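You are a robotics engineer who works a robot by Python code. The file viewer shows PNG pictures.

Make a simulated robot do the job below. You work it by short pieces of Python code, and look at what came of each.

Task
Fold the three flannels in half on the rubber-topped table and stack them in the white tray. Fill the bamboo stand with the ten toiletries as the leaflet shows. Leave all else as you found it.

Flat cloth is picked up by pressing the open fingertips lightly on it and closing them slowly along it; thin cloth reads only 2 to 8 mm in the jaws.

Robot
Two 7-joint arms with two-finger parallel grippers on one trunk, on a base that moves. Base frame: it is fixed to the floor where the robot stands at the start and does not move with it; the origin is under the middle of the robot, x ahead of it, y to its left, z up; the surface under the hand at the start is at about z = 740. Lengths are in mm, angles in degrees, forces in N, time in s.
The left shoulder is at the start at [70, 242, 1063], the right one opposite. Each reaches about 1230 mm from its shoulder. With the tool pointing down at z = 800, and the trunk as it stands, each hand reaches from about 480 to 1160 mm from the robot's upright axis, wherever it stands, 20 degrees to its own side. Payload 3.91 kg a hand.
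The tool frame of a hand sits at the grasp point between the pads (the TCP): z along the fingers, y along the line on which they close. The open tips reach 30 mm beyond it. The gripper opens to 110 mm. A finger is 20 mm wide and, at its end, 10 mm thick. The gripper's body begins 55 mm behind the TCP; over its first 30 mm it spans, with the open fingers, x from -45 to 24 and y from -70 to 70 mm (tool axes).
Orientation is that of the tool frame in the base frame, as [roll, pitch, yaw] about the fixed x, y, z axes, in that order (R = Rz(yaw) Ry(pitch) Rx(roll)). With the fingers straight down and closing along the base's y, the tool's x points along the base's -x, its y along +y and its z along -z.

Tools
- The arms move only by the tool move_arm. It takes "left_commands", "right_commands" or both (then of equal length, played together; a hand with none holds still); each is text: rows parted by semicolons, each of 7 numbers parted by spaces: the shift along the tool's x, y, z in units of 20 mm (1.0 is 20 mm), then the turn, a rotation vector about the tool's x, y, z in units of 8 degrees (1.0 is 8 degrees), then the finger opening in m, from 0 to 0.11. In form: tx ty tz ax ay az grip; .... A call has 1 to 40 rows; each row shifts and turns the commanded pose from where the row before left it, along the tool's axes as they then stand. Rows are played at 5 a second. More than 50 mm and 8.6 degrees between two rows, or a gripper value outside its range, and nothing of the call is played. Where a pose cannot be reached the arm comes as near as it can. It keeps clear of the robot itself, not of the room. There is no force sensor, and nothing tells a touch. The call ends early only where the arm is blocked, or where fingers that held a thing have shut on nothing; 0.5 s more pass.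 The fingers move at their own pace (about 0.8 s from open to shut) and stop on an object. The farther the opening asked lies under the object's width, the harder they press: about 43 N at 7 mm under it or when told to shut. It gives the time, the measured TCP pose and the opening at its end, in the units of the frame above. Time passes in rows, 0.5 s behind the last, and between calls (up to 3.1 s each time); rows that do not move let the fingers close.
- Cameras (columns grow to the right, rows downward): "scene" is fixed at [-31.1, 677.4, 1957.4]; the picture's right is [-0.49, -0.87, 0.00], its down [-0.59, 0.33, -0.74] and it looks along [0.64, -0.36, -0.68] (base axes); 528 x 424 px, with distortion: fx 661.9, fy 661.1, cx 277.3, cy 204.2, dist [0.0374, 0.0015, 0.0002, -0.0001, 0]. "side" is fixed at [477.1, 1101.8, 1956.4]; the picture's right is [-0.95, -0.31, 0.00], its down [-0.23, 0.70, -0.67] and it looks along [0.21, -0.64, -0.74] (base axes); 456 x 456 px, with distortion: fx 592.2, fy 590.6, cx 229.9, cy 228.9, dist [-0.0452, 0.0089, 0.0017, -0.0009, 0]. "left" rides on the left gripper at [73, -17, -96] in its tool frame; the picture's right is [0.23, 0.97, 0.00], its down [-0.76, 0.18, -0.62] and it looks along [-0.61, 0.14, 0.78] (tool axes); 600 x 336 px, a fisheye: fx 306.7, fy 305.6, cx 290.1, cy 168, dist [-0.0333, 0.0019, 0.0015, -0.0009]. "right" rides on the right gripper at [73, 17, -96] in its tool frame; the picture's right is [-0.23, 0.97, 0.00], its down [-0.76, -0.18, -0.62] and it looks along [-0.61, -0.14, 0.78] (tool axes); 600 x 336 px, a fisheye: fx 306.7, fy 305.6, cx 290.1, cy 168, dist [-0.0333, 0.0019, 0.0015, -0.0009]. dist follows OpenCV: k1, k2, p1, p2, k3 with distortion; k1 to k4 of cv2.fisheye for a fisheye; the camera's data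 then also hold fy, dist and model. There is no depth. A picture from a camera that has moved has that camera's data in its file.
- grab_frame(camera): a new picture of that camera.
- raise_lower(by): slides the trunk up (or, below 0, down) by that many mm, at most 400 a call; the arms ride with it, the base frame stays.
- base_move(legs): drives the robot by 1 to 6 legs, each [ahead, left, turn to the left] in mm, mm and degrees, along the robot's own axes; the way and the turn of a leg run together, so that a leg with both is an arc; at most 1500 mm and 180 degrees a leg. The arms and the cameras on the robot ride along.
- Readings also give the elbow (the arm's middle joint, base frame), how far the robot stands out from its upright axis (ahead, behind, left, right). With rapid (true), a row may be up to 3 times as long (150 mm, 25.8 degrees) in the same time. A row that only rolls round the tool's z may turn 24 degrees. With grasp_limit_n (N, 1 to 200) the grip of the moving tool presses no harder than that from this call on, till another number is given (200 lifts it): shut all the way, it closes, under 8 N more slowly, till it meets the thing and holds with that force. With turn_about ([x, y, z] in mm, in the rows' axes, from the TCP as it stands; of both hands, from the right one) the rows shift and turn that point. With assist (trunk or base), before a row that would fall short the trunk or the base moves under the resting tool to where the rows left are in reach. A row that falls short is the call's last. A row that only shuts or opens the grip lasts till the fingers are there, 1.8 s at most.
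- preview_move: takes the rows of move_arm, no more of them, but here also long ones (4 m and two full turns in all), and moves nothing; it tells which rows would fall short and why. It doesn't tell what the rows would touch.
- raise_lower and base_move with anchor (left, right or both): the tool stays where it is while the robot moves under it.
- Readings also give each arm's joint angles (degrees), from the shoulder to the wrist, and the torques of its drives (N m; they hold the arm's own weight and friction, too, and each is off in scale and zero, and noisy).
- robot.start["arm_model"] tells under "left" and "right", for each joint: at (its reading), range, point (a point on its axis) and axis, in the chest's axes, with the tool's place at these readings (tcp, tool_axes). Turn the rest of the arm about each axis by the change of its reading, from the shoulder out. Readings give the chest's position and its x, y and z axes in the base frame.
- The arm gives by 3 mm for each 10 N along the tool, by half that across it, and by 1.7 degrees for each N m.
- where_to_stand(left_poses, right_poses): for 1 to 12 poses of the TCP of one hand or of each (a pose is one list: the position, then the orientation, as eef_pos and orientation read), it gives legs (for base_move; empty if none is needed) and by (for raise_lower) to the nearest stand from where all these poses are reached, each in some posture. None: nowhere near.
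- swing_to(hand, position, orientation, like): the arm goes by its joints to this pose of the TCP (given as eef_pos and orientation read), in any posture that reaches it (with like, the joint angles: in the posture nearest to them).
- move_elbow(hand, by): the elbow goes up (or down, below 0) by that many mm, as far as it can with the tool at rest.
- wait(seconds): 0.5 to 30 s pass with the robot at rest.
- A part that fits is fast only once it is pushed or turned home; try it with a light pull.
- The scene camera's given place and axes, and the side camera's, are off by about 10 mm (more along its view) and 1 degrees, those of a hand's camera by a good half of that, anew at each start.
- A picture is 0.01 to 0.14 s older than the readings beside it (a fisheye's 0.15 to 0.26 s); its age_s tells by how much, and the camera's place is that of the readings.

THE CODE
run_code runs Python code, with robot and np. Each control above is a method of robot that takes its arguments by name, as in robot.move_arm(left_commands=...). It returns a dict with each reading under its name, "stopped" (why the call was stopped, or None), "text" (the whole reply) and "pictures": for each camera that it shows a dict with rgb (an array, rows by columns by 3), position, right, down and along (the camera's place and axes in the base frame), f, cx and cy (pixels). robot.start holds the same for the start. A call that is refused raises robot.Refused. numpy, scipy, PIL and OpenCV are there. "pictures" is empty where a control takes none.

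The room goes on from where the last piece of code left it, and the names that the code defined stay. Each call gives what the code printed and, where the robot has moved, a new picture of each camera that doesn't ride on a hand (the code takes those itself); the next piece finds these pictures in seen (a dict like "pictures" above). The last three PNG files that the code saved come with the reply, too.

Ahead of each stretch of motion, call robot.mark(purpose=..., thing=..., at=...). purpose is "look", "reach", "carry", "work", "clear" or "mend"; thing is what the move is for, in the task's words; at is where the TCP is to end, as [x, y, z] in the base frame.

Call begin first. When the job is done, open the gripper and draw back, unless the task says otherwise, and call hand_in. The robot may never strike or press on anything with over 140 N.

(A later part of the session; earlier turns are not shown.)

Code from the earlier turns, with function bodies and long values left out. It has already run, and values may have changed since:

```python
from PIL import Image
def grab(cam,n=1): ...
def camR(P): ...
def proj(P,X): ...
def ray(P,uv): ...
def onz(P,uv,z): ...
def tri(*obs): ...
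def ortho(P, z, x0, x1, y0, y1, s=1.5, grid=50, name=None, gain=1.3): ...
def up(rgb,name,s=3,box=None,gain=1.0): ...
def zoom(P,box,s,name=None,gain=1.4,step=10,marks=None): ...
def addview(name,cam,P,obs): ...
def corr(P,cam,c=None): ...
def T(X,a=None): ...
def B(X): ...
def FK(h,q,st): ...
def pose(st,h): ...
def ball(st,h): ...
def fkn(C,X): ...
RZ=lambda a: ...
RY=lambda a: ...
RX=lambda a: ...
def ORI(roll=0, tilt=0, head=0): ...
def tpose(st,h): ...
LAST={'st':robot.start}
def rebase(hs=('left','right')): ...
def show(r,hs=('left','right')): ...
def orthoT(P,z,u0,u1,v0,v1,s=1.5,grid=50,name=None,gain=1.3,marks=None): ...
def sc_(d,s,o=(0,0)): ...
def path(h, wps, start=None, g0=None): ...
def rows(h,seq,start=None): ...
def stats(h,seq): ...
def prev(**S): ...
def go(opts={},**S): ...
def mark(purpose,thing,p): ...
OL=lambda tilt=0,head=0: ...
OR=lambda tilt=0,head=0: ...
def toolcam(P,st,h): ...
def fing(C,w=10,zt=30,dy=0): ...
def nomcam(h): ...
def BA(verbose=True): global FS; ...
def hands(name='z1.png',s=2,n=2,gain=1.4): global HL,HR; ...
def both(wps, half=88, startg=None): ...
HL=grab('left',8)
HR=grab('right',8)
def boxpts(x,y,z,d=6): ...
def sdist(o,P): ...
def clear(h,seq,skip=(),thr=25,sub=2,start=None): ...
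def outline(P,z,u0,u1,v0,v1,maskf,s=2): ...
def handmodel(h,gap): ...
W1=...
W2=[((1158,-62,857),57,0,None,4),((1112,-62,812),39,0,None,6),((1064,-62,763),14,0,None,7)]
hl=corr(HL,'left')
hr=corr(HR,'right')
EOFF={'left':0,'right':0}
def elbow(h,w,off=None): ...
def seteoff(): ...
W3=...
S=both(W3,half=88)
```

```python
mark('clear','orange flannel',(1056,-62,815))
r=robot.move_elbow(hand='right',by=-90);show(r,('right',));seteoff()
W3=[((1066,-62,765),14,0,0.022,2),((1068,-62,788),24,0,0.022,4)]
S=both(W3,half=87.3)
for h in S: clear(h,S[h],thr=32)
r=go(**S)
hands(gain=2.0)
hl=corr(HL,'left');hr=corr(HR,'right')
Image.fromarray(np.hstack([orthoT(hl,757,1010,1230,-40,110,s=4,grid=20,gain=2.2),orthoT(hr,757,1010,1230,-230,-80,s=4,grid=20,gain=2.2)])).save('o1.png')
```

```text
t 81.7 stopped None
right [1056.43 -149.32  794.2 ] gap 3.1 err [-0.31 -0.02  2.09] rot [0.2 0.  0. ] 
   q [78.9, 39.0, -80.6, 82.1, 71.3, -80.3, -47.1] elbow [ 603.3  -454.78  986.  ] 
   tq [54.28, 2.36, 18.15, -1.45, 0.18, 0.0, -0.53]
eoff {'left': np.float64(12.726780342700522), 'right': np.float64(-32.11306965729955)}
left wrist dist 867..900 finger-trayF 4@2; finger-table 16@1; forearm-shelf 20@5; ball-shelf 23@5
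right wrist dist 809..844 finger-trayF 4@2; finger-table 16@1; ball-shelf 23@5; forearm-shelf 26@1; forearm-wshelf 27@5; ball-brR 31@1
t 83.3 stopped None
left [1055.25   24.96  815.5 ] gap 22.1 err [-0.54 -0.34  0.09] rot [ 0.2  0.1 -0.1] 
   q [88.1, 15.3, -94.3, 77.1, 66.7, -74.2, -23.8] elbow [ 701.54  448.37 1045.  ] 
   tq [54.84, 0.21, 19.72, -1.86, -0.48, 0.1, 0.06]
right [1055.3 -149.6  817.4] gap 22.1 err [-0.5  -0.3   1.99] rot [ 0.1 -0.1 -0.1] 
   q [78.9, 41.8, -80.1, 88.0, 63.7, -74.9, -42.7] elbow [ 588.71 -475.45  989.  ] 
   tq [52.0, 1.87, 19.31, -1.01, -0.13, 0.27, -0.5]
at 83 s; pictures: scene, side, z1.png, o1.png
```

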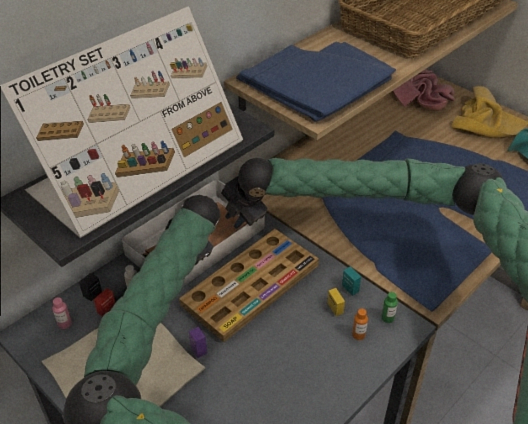

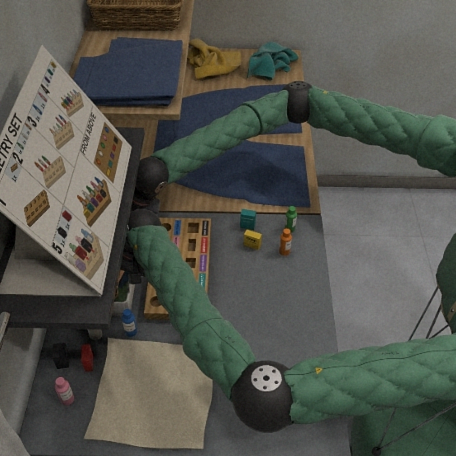

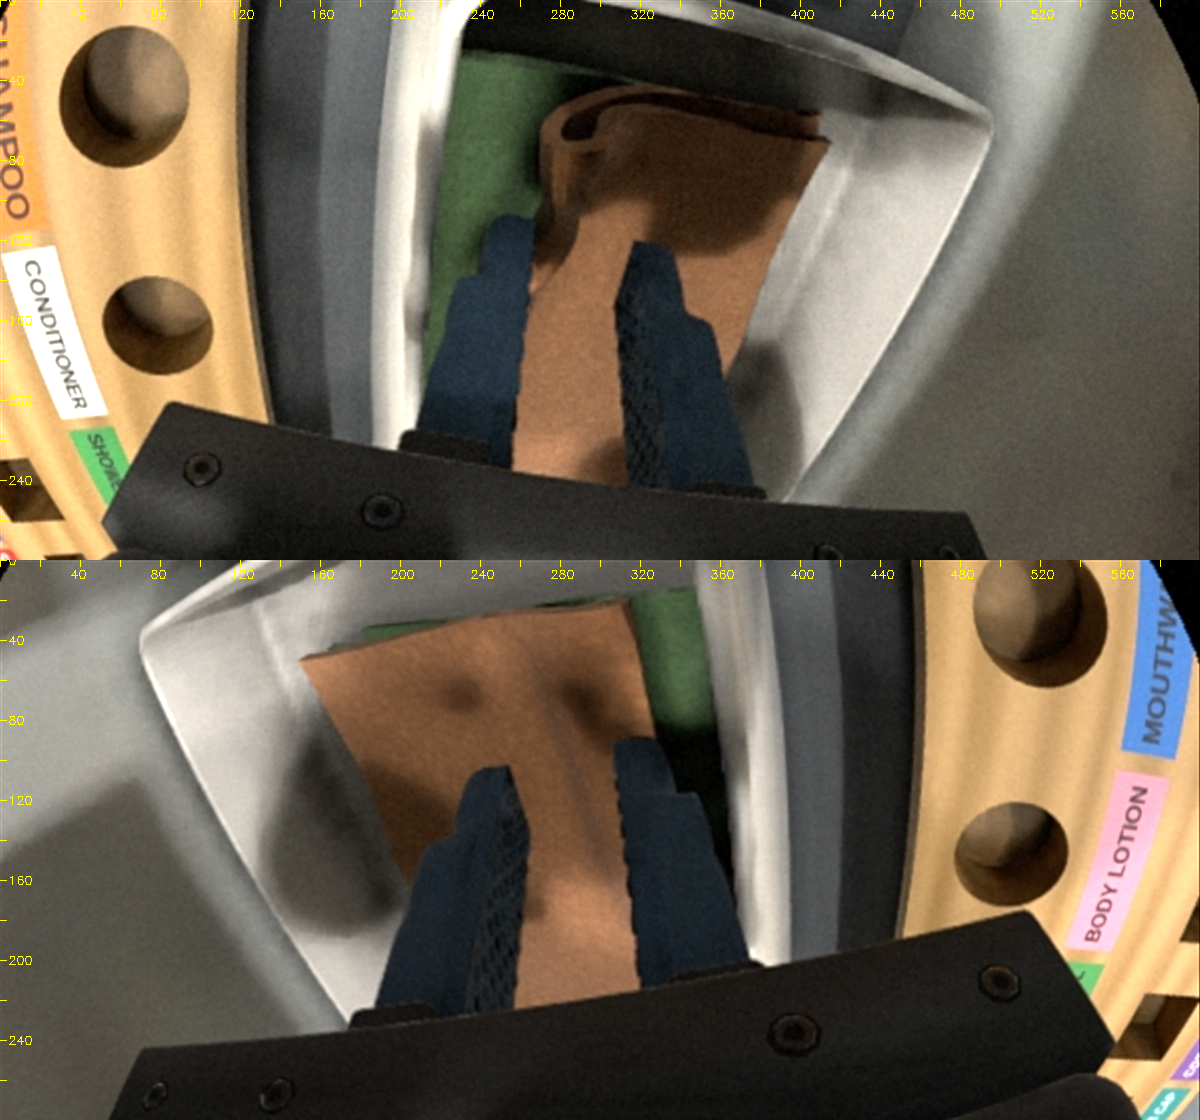

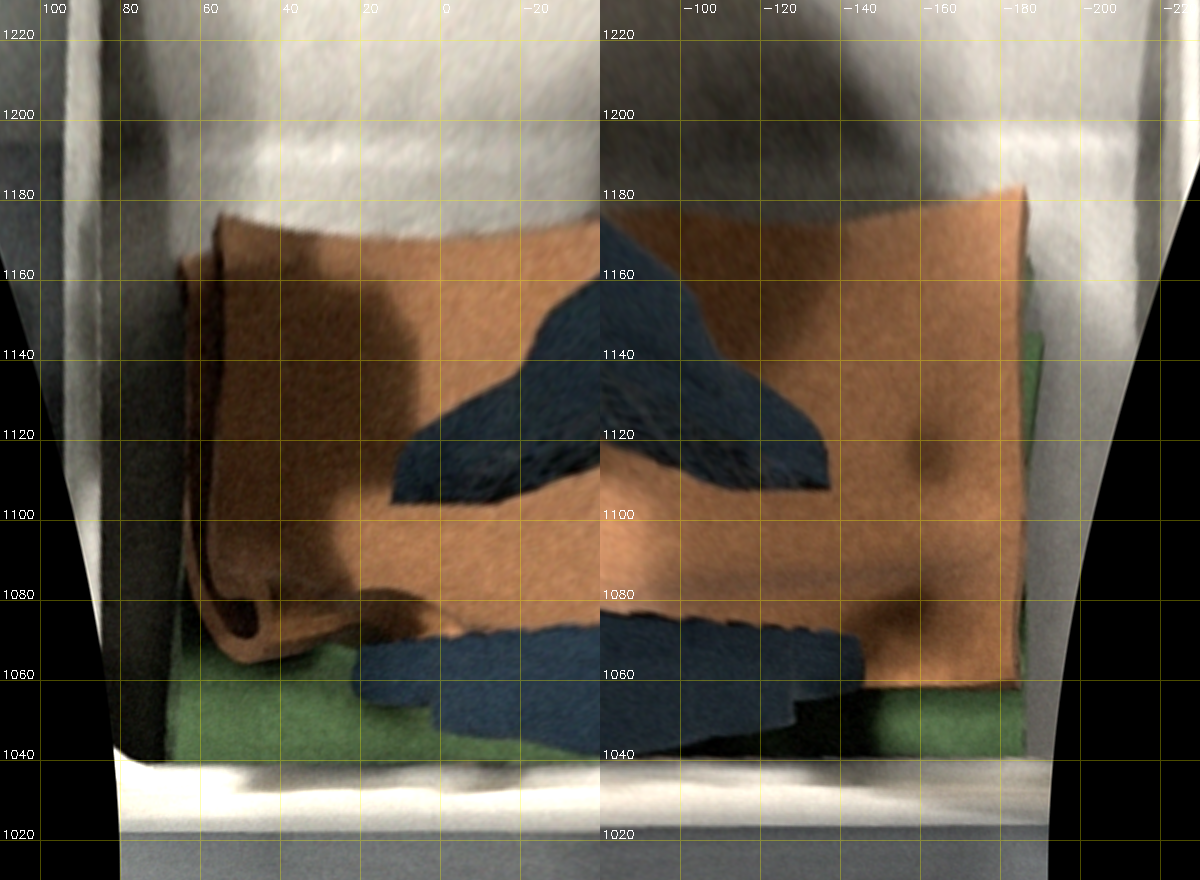

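```python
L10=grab('left',10);scv=grab('scene',6)
zoom(L10,(200,20,400,240),5,'z1.png',gain=3)
zoom(scv,(110,170,280,300),7,'z2.png',gain=2)
```

```text
at 83 s; pictures: z1.png, z2.png
```

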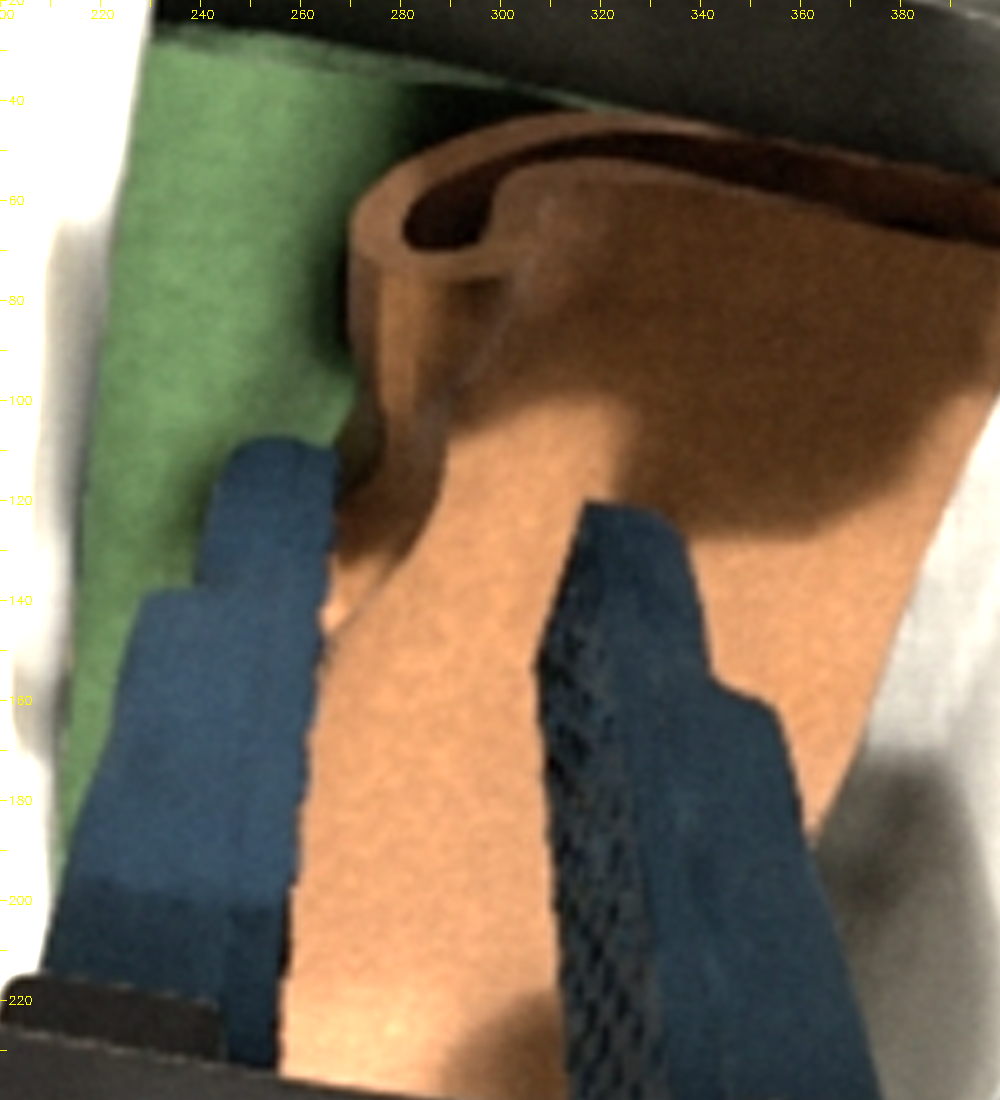

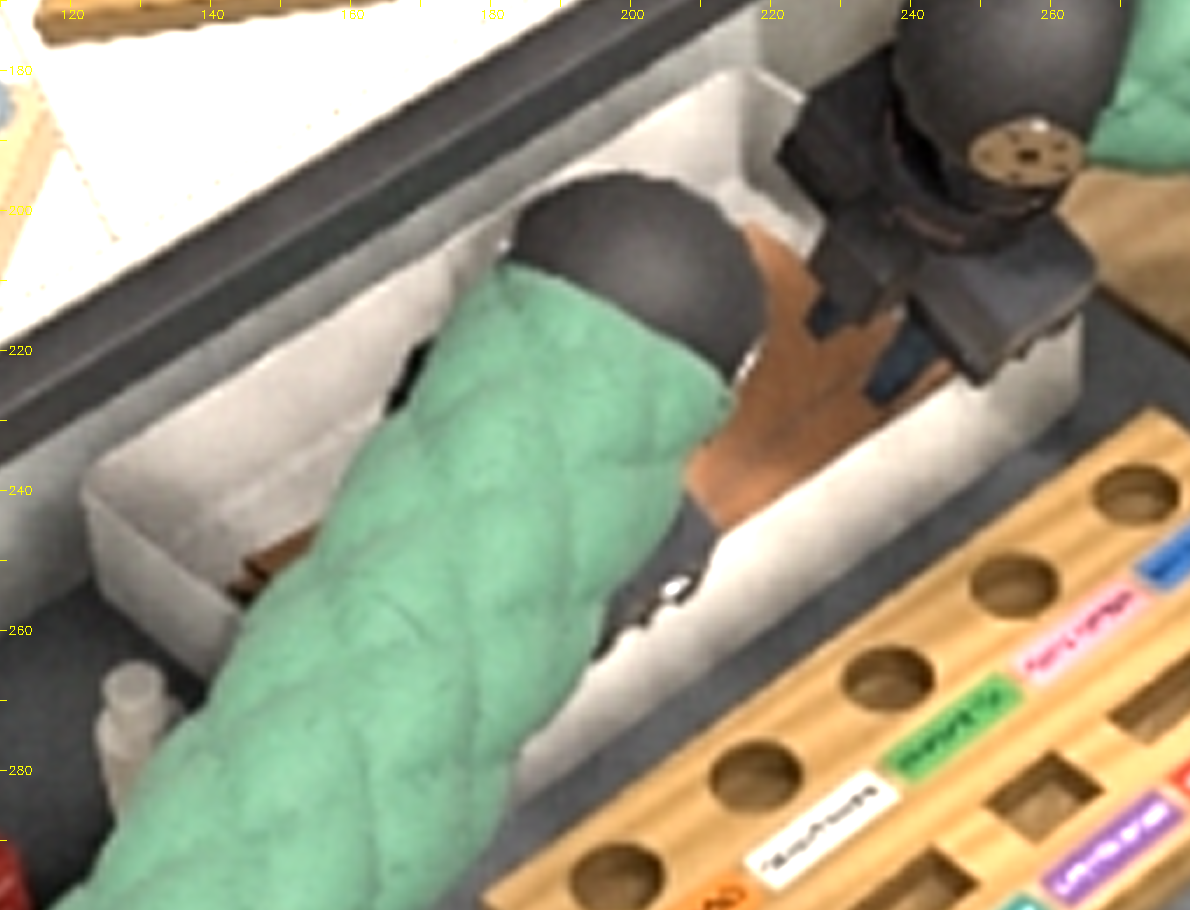

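```python
S=both([((1072,-62,815),36,0,0.03,4)],half=87.3)
for h in S: clear(h,S[h],thr=25)
r=go(**S)
hands(gain=2.0,n=4)
```

```text
left wrist dist 834..863 finger-trayF 7@0; forearm-shelf 21@0; ball-shelf 23@0
right wrist dist 774..805 finger-trayF 7@0; ball-shelf 23@0
t 84.6 stopped None
left [1053.82   25.4   839.3 ] gap 30.1 err [-0.55  0.1   0.03] rot [ 0.2 -0.  -0. ] 
   q [90.4, 17.2, -97.1, 83.4, 55.7, -70.5, -15.2] elbow [ 697.54  466.29 1063.  ] 
   tq [53.73, -0.33, 20.3, -2.57, -0.54, 0.17, -0.02]
right [1053.79 -149.77  841.3 ] gap 28.3 err [-0.58 -0.47  2.03] rot [-0.1  0.  -0.1] 
   q [79.0, 44.5, -80.5, 93.9, 53.6, -68.8, -36.6] elbow [ 572.2  -495.53  991.  ] 
   tq [50.24, 2.74, 20.26, -2.0, -0.25, 0.34, -0.38]
at 85 s; pictures: scene, side, z1.png
```

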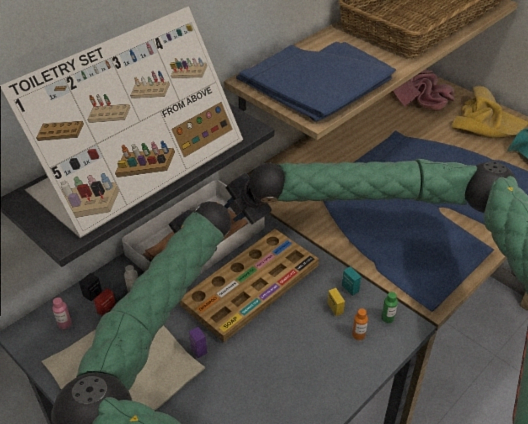

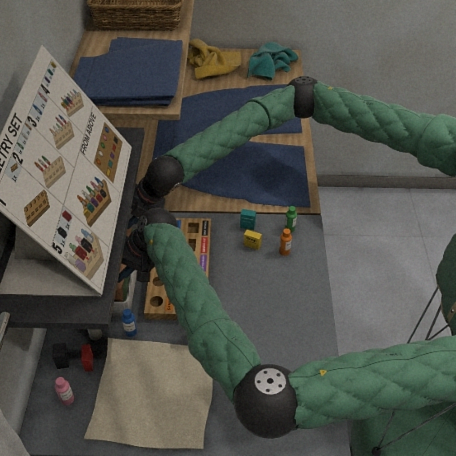

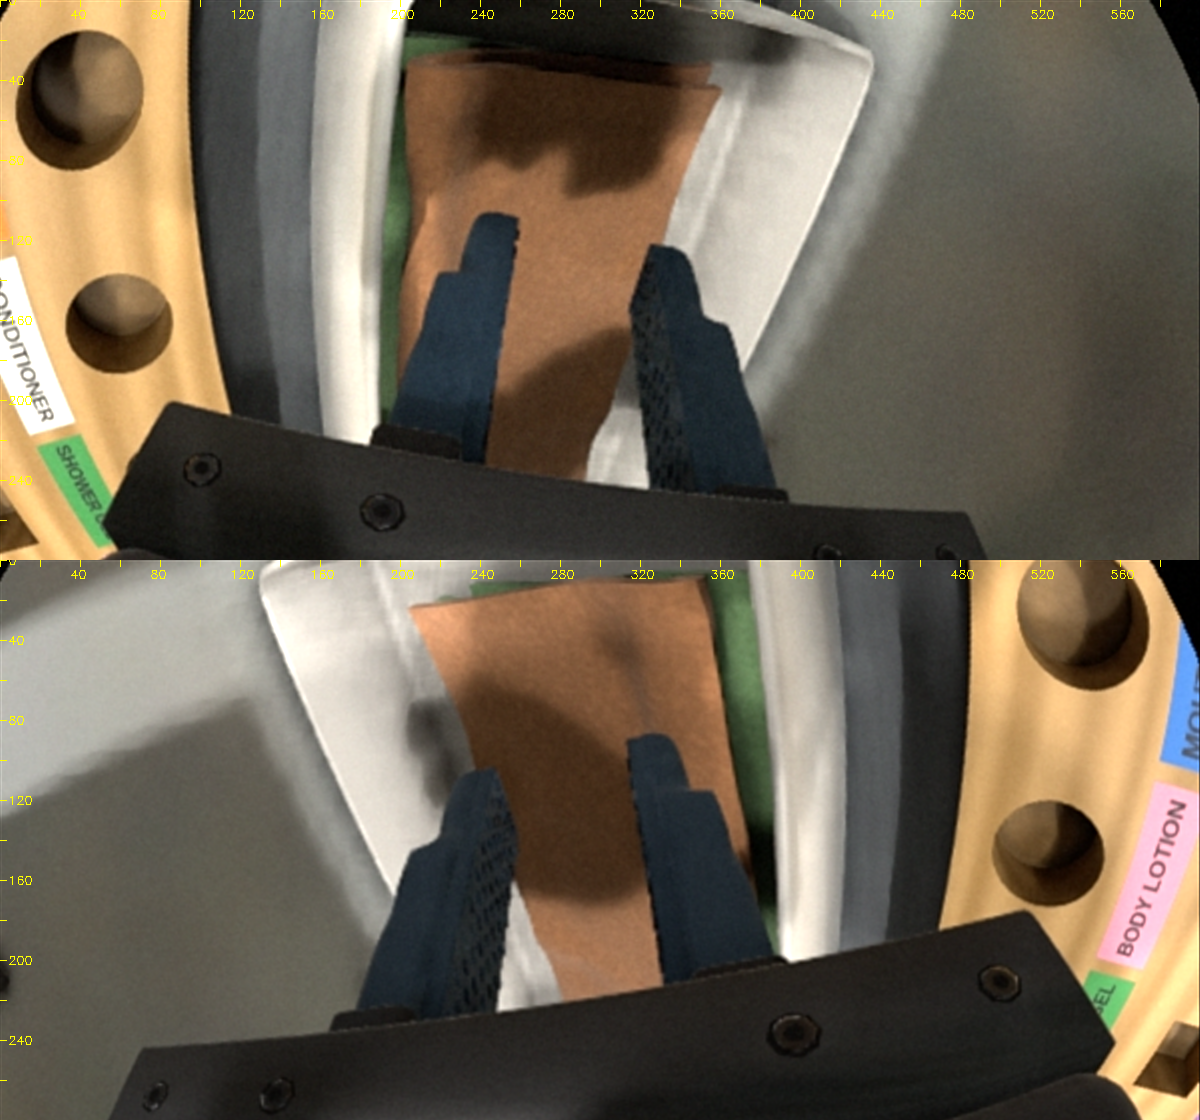

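```python
seteoff()
W3=[((1025,-58,845),43,0,0.034,3),((900,20,855),28,0,0.042,4),((850,200,848),10,-2,0.042,6),((890,291,808),3,-3.5,0.042,5),((942,291,768),0,-3.7,0.042,4),((950,290.5,751),0,-3.7,0.042,3),((950,290.5,742.0),0,-3.7,0.042,3)]
S=both(W3,half=88)
for h in S: clear(h,S[h],thr=32)
mark('reach','beige flannel',(950,290,773))
r=go(**S)
hands(n=4)
L11,R11=HL,HR
```

```text
eoff {'left': np.float64(37.155901148294106), 'right': np.float64(-35.46433514696491)}
left wrist dist 635..825 finger-table -1@27; finger-trayF 13@1
right wrist dist 629..852 finger-table -1@27; finger-trayF 13@1; finger-purple 24@16; body-blue 29@27; body-purple 29@27
t 91.2 stopped None
left [955.36 380.2  773.9 ] gap 42.1 err [-0.31  1.88  1.9 ] rot [-0.2   0.01  0.2 ] 
   q [87.7, 46.0, -96.2, 91.3, 87.9, -81.8, -47.9] elbow [ 572.39  705.68 1043.  ] 
   tq [43.87, 0.6, 18.38, -2.45, -0.24, 0.03, -0.02]
right [944.57 202.95 773.9 ] gap 40.4 err [0.25 0.27 1.9 ] rot [-0.01 -0.1   0.1 ] 
   q [77.6, 13.8, -81.6, 80.4, 76.6, -92.8, -21.3] elbow [ 691.07 -236.75  954.  ] 
   tq [53.7, -0.43, 16.45, -0.44, 0.03, -0.47, -0.58]
at 91 s; pictures: scene, side, z1.png
```

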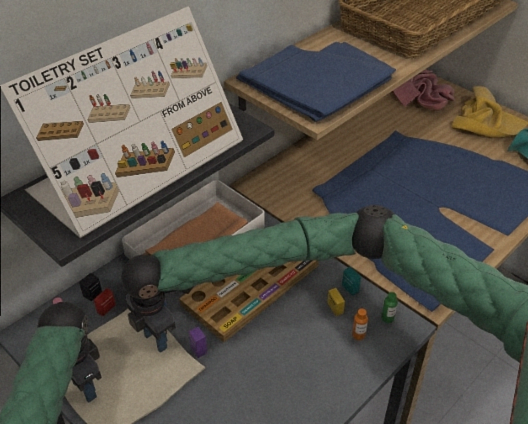

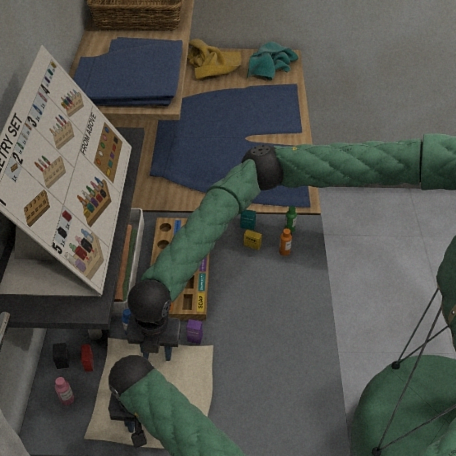

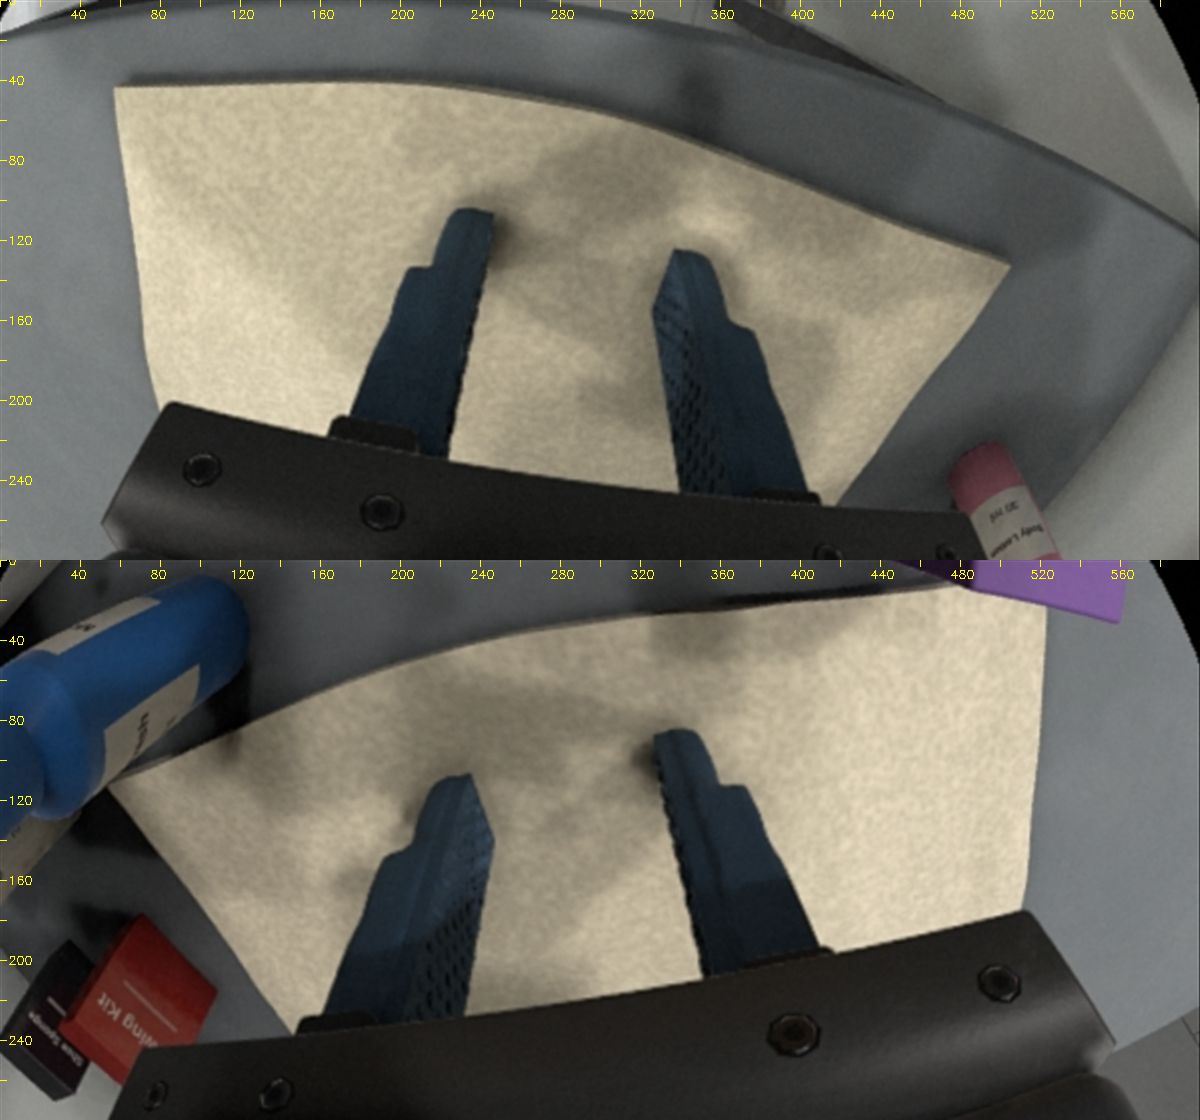

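```python
mark('work','beige flannel',(950,290,774))
r=go(left=path('left',[(None,None,0.0,10)]),right=path('right',[(None,None,0.0,10)]))
hands()
```

```text
t 98.9 stopped None
left [955.59 379.92 773.8 ] gap 7.0 err [-0.09  1.6   1.8 ] rot [-0.01 -0.1   0.1 ] 
   q [87.7, 46.0, -96.2, 91.3, 87.7, -81.8, -47.8] elbow [ 573.35  705.39 1043.  ] 
   tq [42.9, 1.93, 17.28, -1.71, -0.08, -0.45, 0.06]
right [945.45 202.06 774.4 ] gap 3.9 err [ 1.13 -0.63  2.4 ] rot [-0.09  0.21  0.1 ] 
   q [77.6, 13.8, -81.5, 80.1, 76.8, -93.0, -21.5] elbow [ 691.33 -235.88  954.  ] 
   tq [53.6, -1.48, 16.19, -0.56, 0.0, -0.21, -0.45]
at 99 s; pictures: scene, side, z1.png
```

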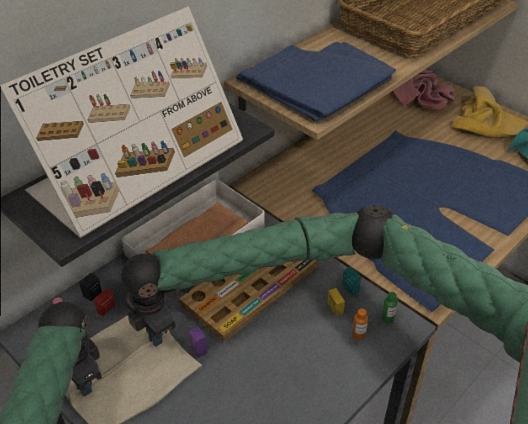

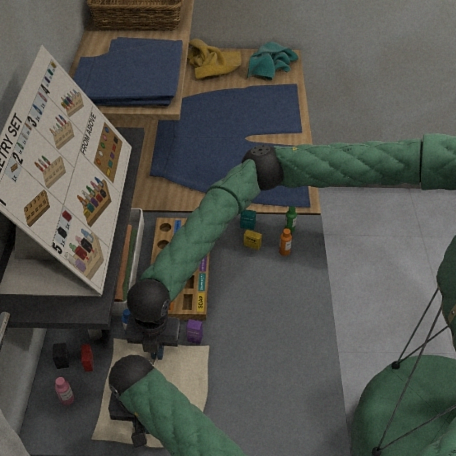

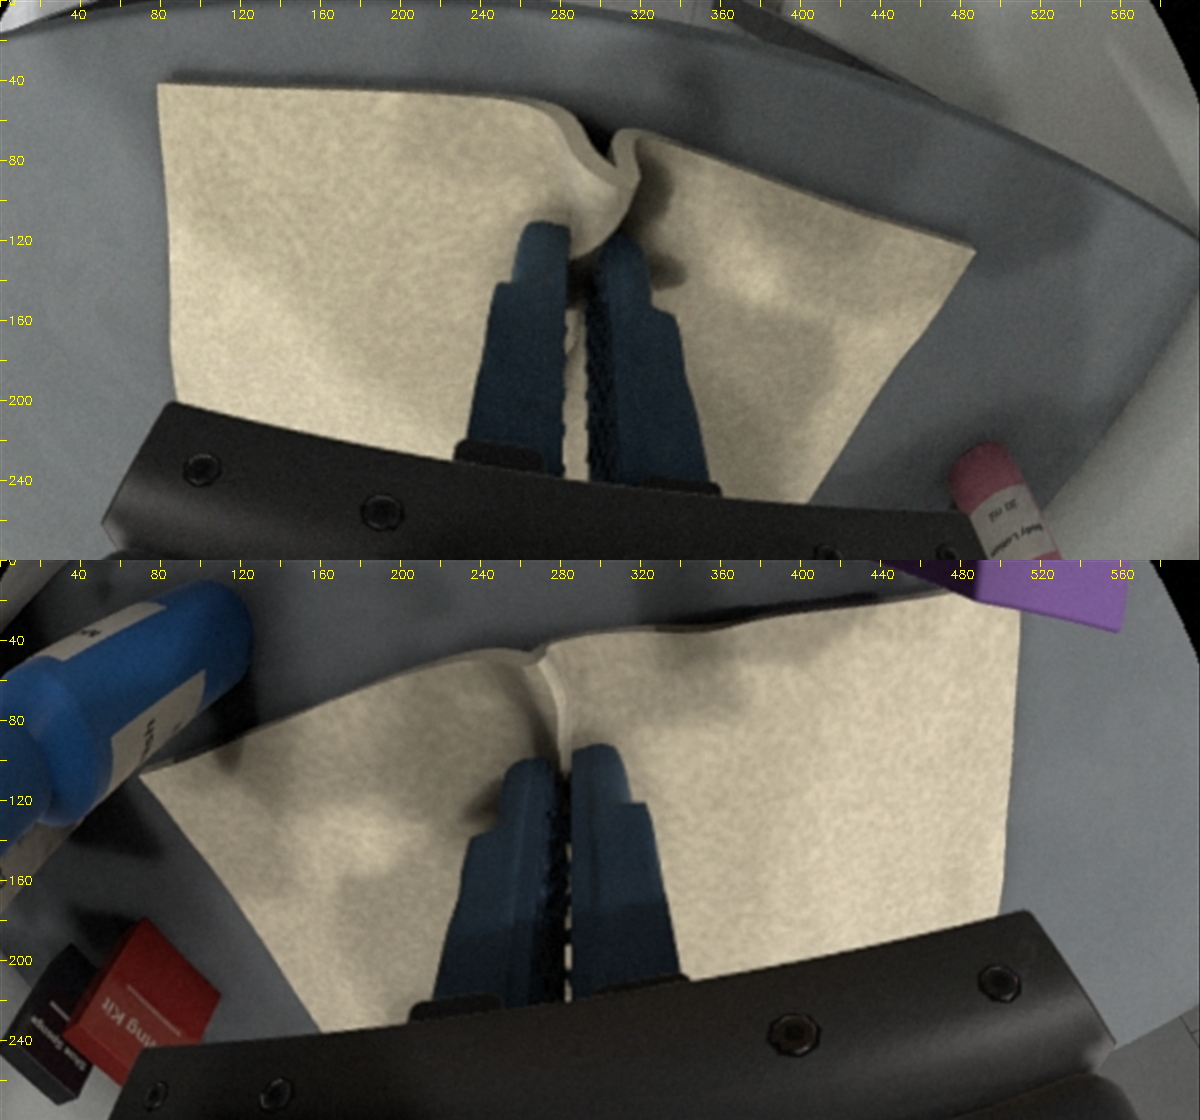

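```python
S=both([((940,294,790),4,-3,None,4),((908,298,842),5,-1.5,None,4),((862,300,872),2,0,None,4)],half=88)
for h in S: clear(h,S[h],thr=30)
mark('work','beige flannel',(861,300,902))
r=go(**S)
hands()
```

```text
left wrist dist 683..787 finger-table 5@0
right wrist dist 768..848 finger-table 5@0
t 102.4 stopped None
left [860.22 388.55 903.2 ] gap 6.6 err [-0.73  0.55  1.22] rot [ 0.2 -0.1 -0. ] 
   q [94.0, 54.7, -91.8, 107.8, 90.3, -89.3, -36.8] elbow [ 513.2  762.2 1095. ] 
   tq [40.19, -1.96, 19.94, -2.85, -0.07, -0.12, -0.01]
right [860.45 211.84 903.2 ] gap 3.8 err [-0.5  -0.16  1.22] rot [-0.  -0.1 -0.2] 
   q [82.5, 16.4, -77.5, 94.7, 80.9, -100.1, -13.5] elbow [ 694.25 -260.79 1012.  ] 
   tq [53.54, -1.53, 18.72, -1.63, 0.06, -0.21, -0.56]
at 103 s; pictures: scene, side, z1.png
```

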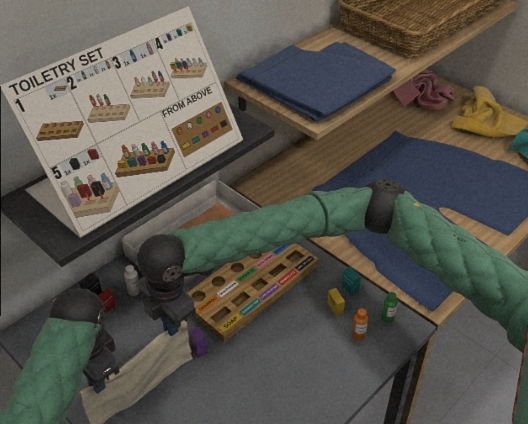

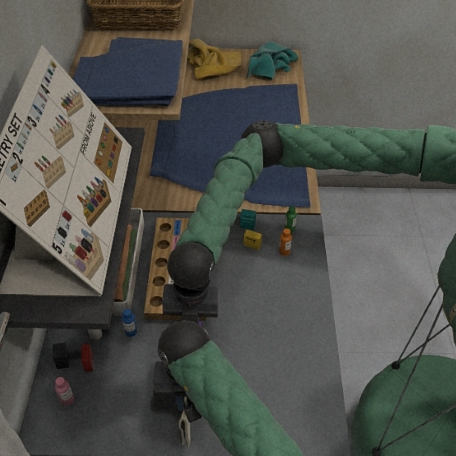

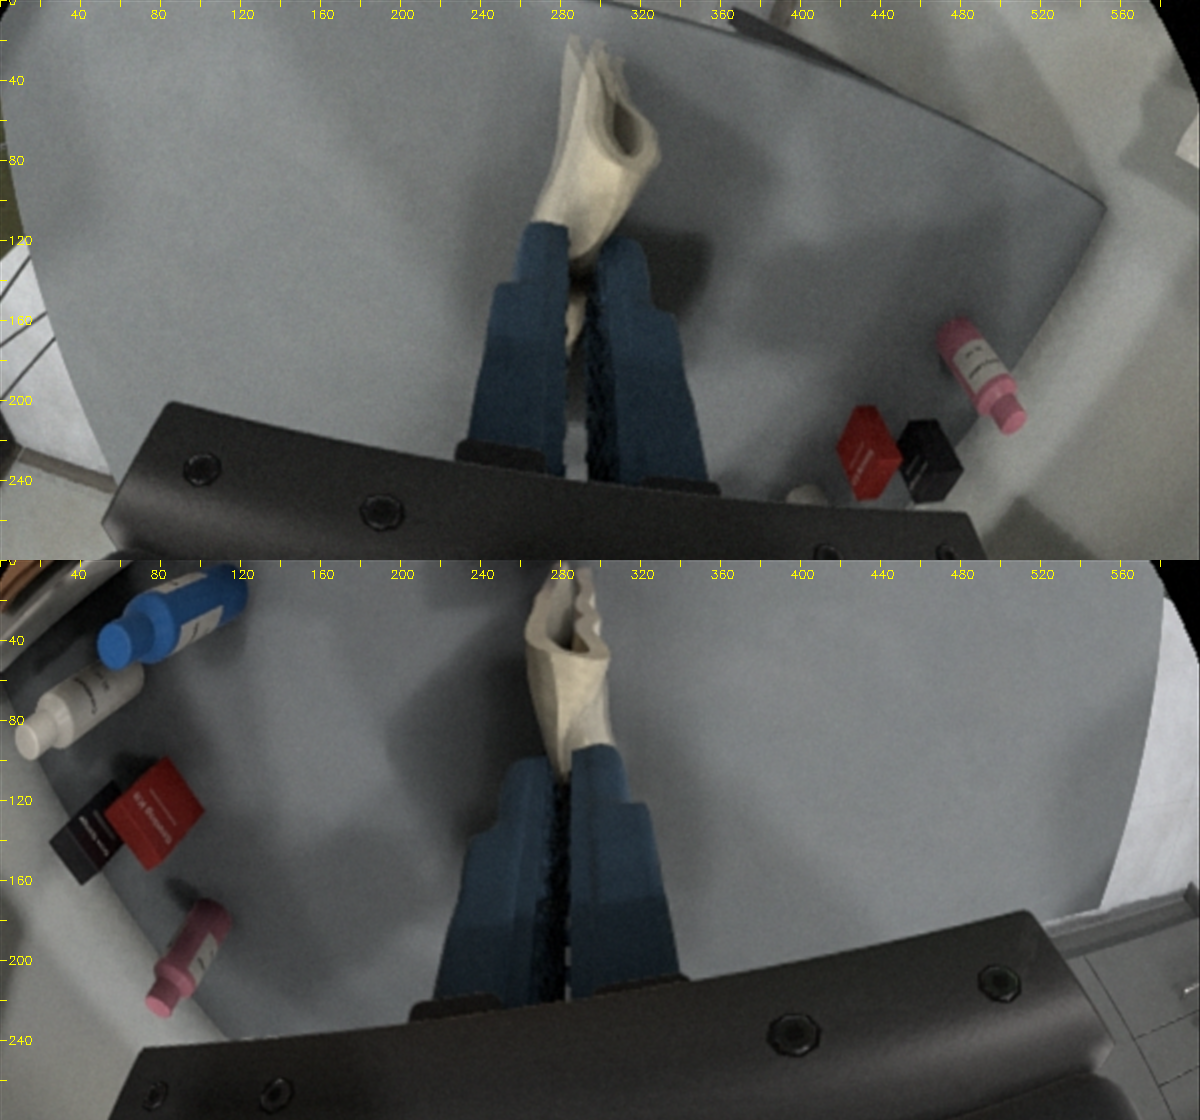

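```python
L12,R12=grab('left',5),grab('right',5)
S=both([((832,300,855),4,0,None,3),((775,298,811),8,0,None,5),((712,296,754),12,0,None,6)],half=88)
for h in S: clear(h,S[h],thr=30)
mark('work','beige flannel',(706,296,783))
r=go(**S)
hands(n=4)
hl=corr(HL,'left');hr=corr(HR,'right')
Image.fromarray(np.hstack([orthoT(hl,748,680,860,300,450,s=4,grid=20,gain=1.3),orthoT(hr,748,680,860,140,290,s=4,grid=20,gain=1.3)])).save('o1.png')
```

```text
left wrist dist 505..677 finger-table 8@13
right wrist dist 613..762 finger-table 8@13
t 107.1 stopped None
left [704.56 384.68 784.7 ] gap 6.1 err [-1.21  0.68  1.36] rot [0.2 0.2 0. ] 
   q [85.3, 65.8, -96.3, 131.5, 69.9, -79.0, -21.7] elbow [ 425.47  821.07 1040.  ] 
   tq [30.1, 2.92, 17.13, 0.57, -0.14, -0.1, 0.0]
right [705.86 208.06 784.4 ] gap 3.6 err [0.1  0.06 1.06] rot [-0.1  0.  -0.2] 
   q [75.5, 20.0, -85.8, 117.2, 65.0, -96.5, 4.9] elbow [ 673.03 -293.03  937.  ] 
   tq [46.23, -1.6, 18.05, -0.34, -0.03, -0.27, -0.61]
at 107 s; pictures: scene, side, z1.png, o1.png
```

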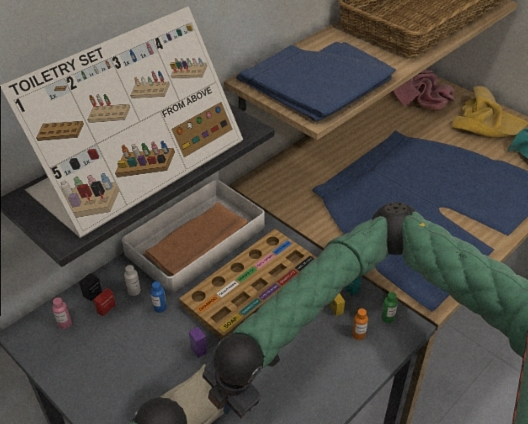

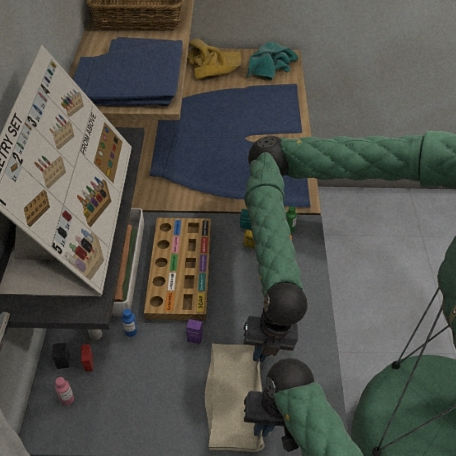

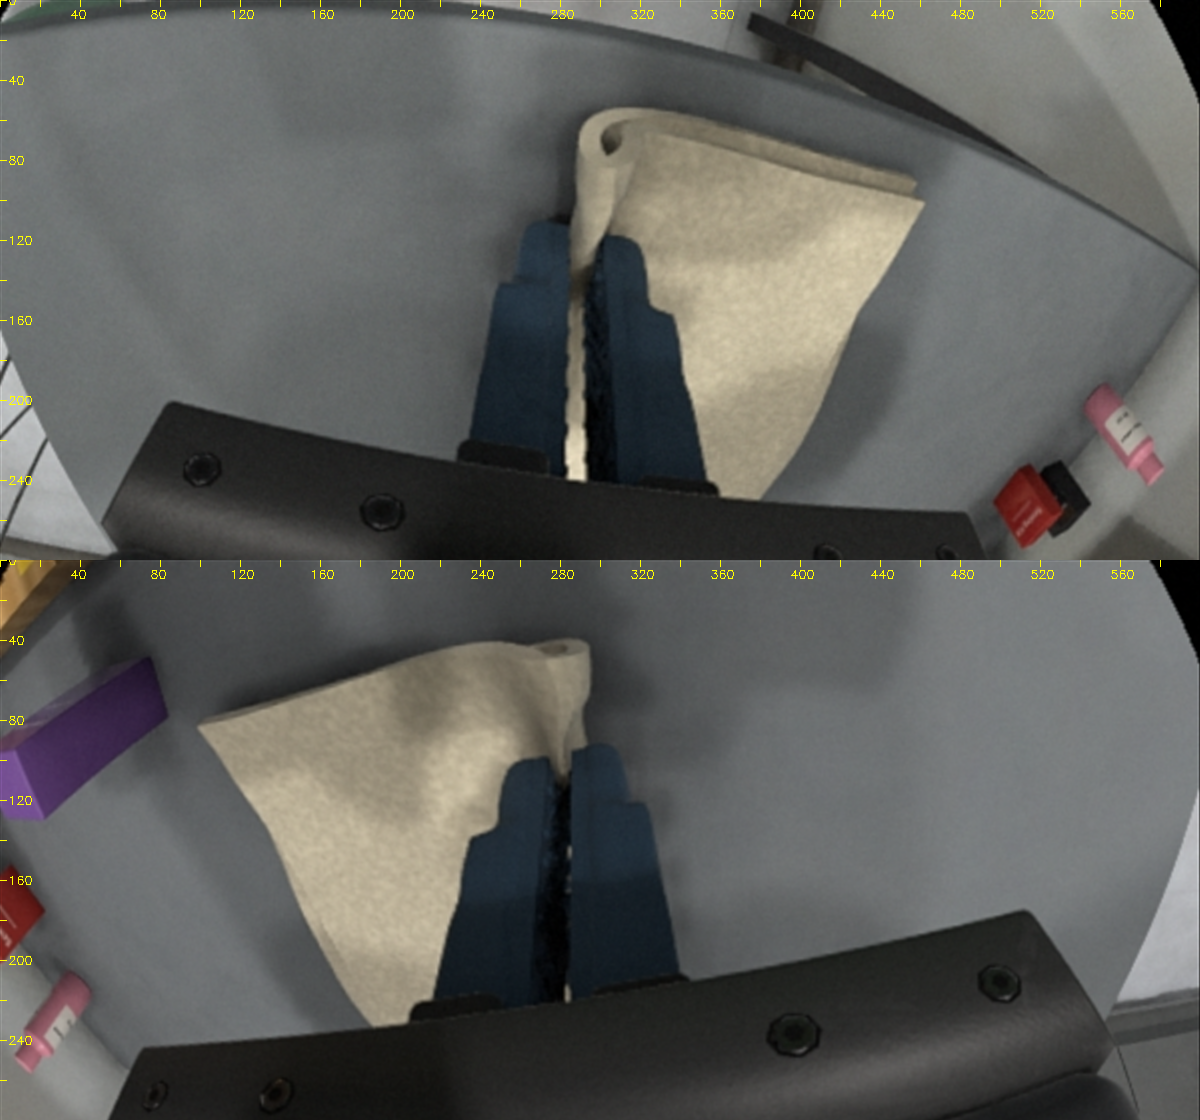

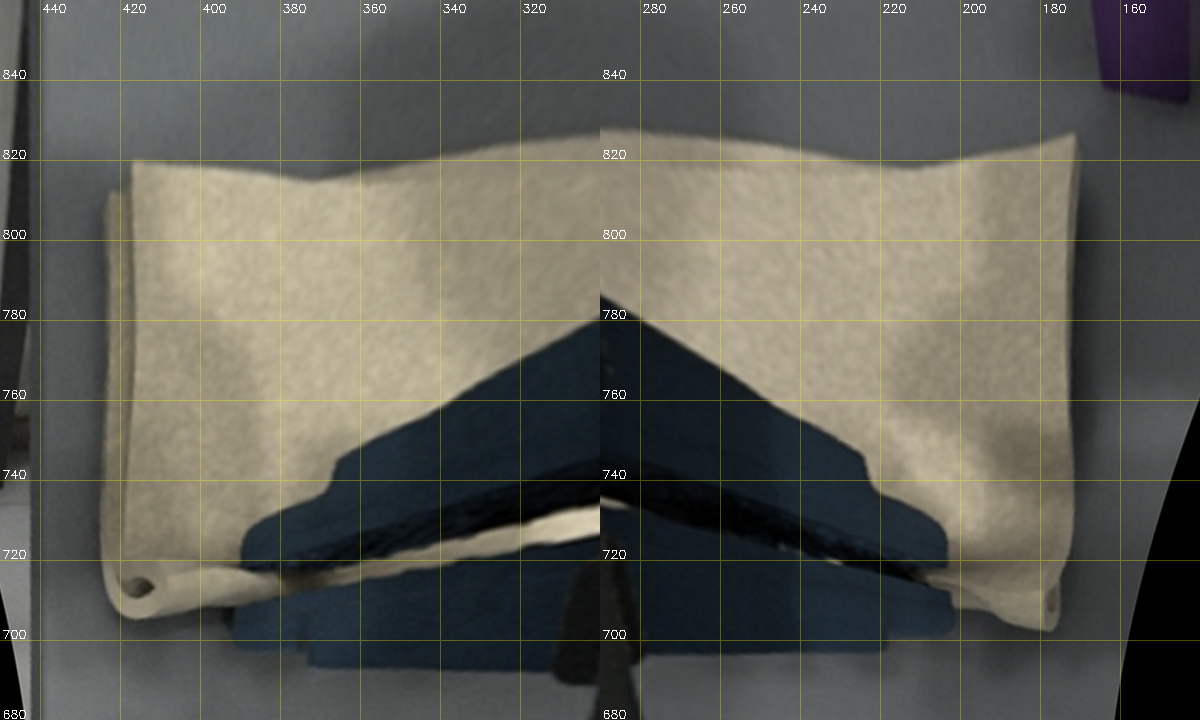

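```python
scv=grab('scene',8)
orthoT(corr(scv,'scene'),758,980,1260,-280,180,s=3,name='o1.png',grid=20,gain=1.6)
seteoff()
W1=[((745,288,830),16,0,None,4),((775,185,892),28,0,None,5),((830,18,920),44,0,None,6),((930,-55,928),58,0,None,5),((1045,-62,926),67,0,None,5),((1135,-62,906),68,0,None,4),((1179,-62,885),65,0,None,5)]
W2=[((1157,-62,863),57,0,None,4),((1111,-62,818),39,0,None,6),((1063,-62,769),17,0,None,7)]
W3=[((1066,-62,771),17,0,0.022,2),((1068,-62,792),27,0,0.022,3),((1072,-62,818),38,0,0.03,3)]
S=both(W1+W2+W3,half=88)
for h in S: clear(h,S[h],thr=32)
mark('carry','beige flannel',(1054,-62,798))
r=go(**both(W1,half=88))
hands(gain=1.8)
```

```text
eoff {'left': np.float64(26.527151570092883), 'right': np.float64(-76.86602309220507)}
left wrist dist 505..894 finger-trayF 3@52; finger-table 19@0; forearm-shelf 19@52; ball-shelf 24@43; body-shelf 30@26
right wrist dist 512..836 finger-trayF 3@52; finger-table 19@0; ball-shelf 24@43; forearm-shelf 29@52; body-shelf 30@26
t 115.1 stopped None
left [1151.54   25.56  897.9 ] gap 4.2 err [-0.27 -0.44  0.22] rot [ 0.3 -0.2 -0.3] 
   q [89.9, 15.1, -98.4, 77.0, 25.0, -60.9, -4.1] elbow [ 702.2   447.12 1060.  ] 
   tq [55.49, 0.41, 19.93, -2.95, -0.95, 0.04, 0.02]
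right [1151.49 -151.38  899.5 ] gap 3.4 err [-0.32 -1.38  1.82] rot [-0.2 -0.2 -0.1] 
   q [79.9, 41.9, -82.9, 87.7, 24.6, -50.1, -22.3] elbow [ 588.42 -476.4   996.  ] 
   tq [52.32, 2.55, 20.09, -1.88, -0.54, 0.26, -0.4]
at 115 s; pictures: scene, side, o1.png, z1.png
```

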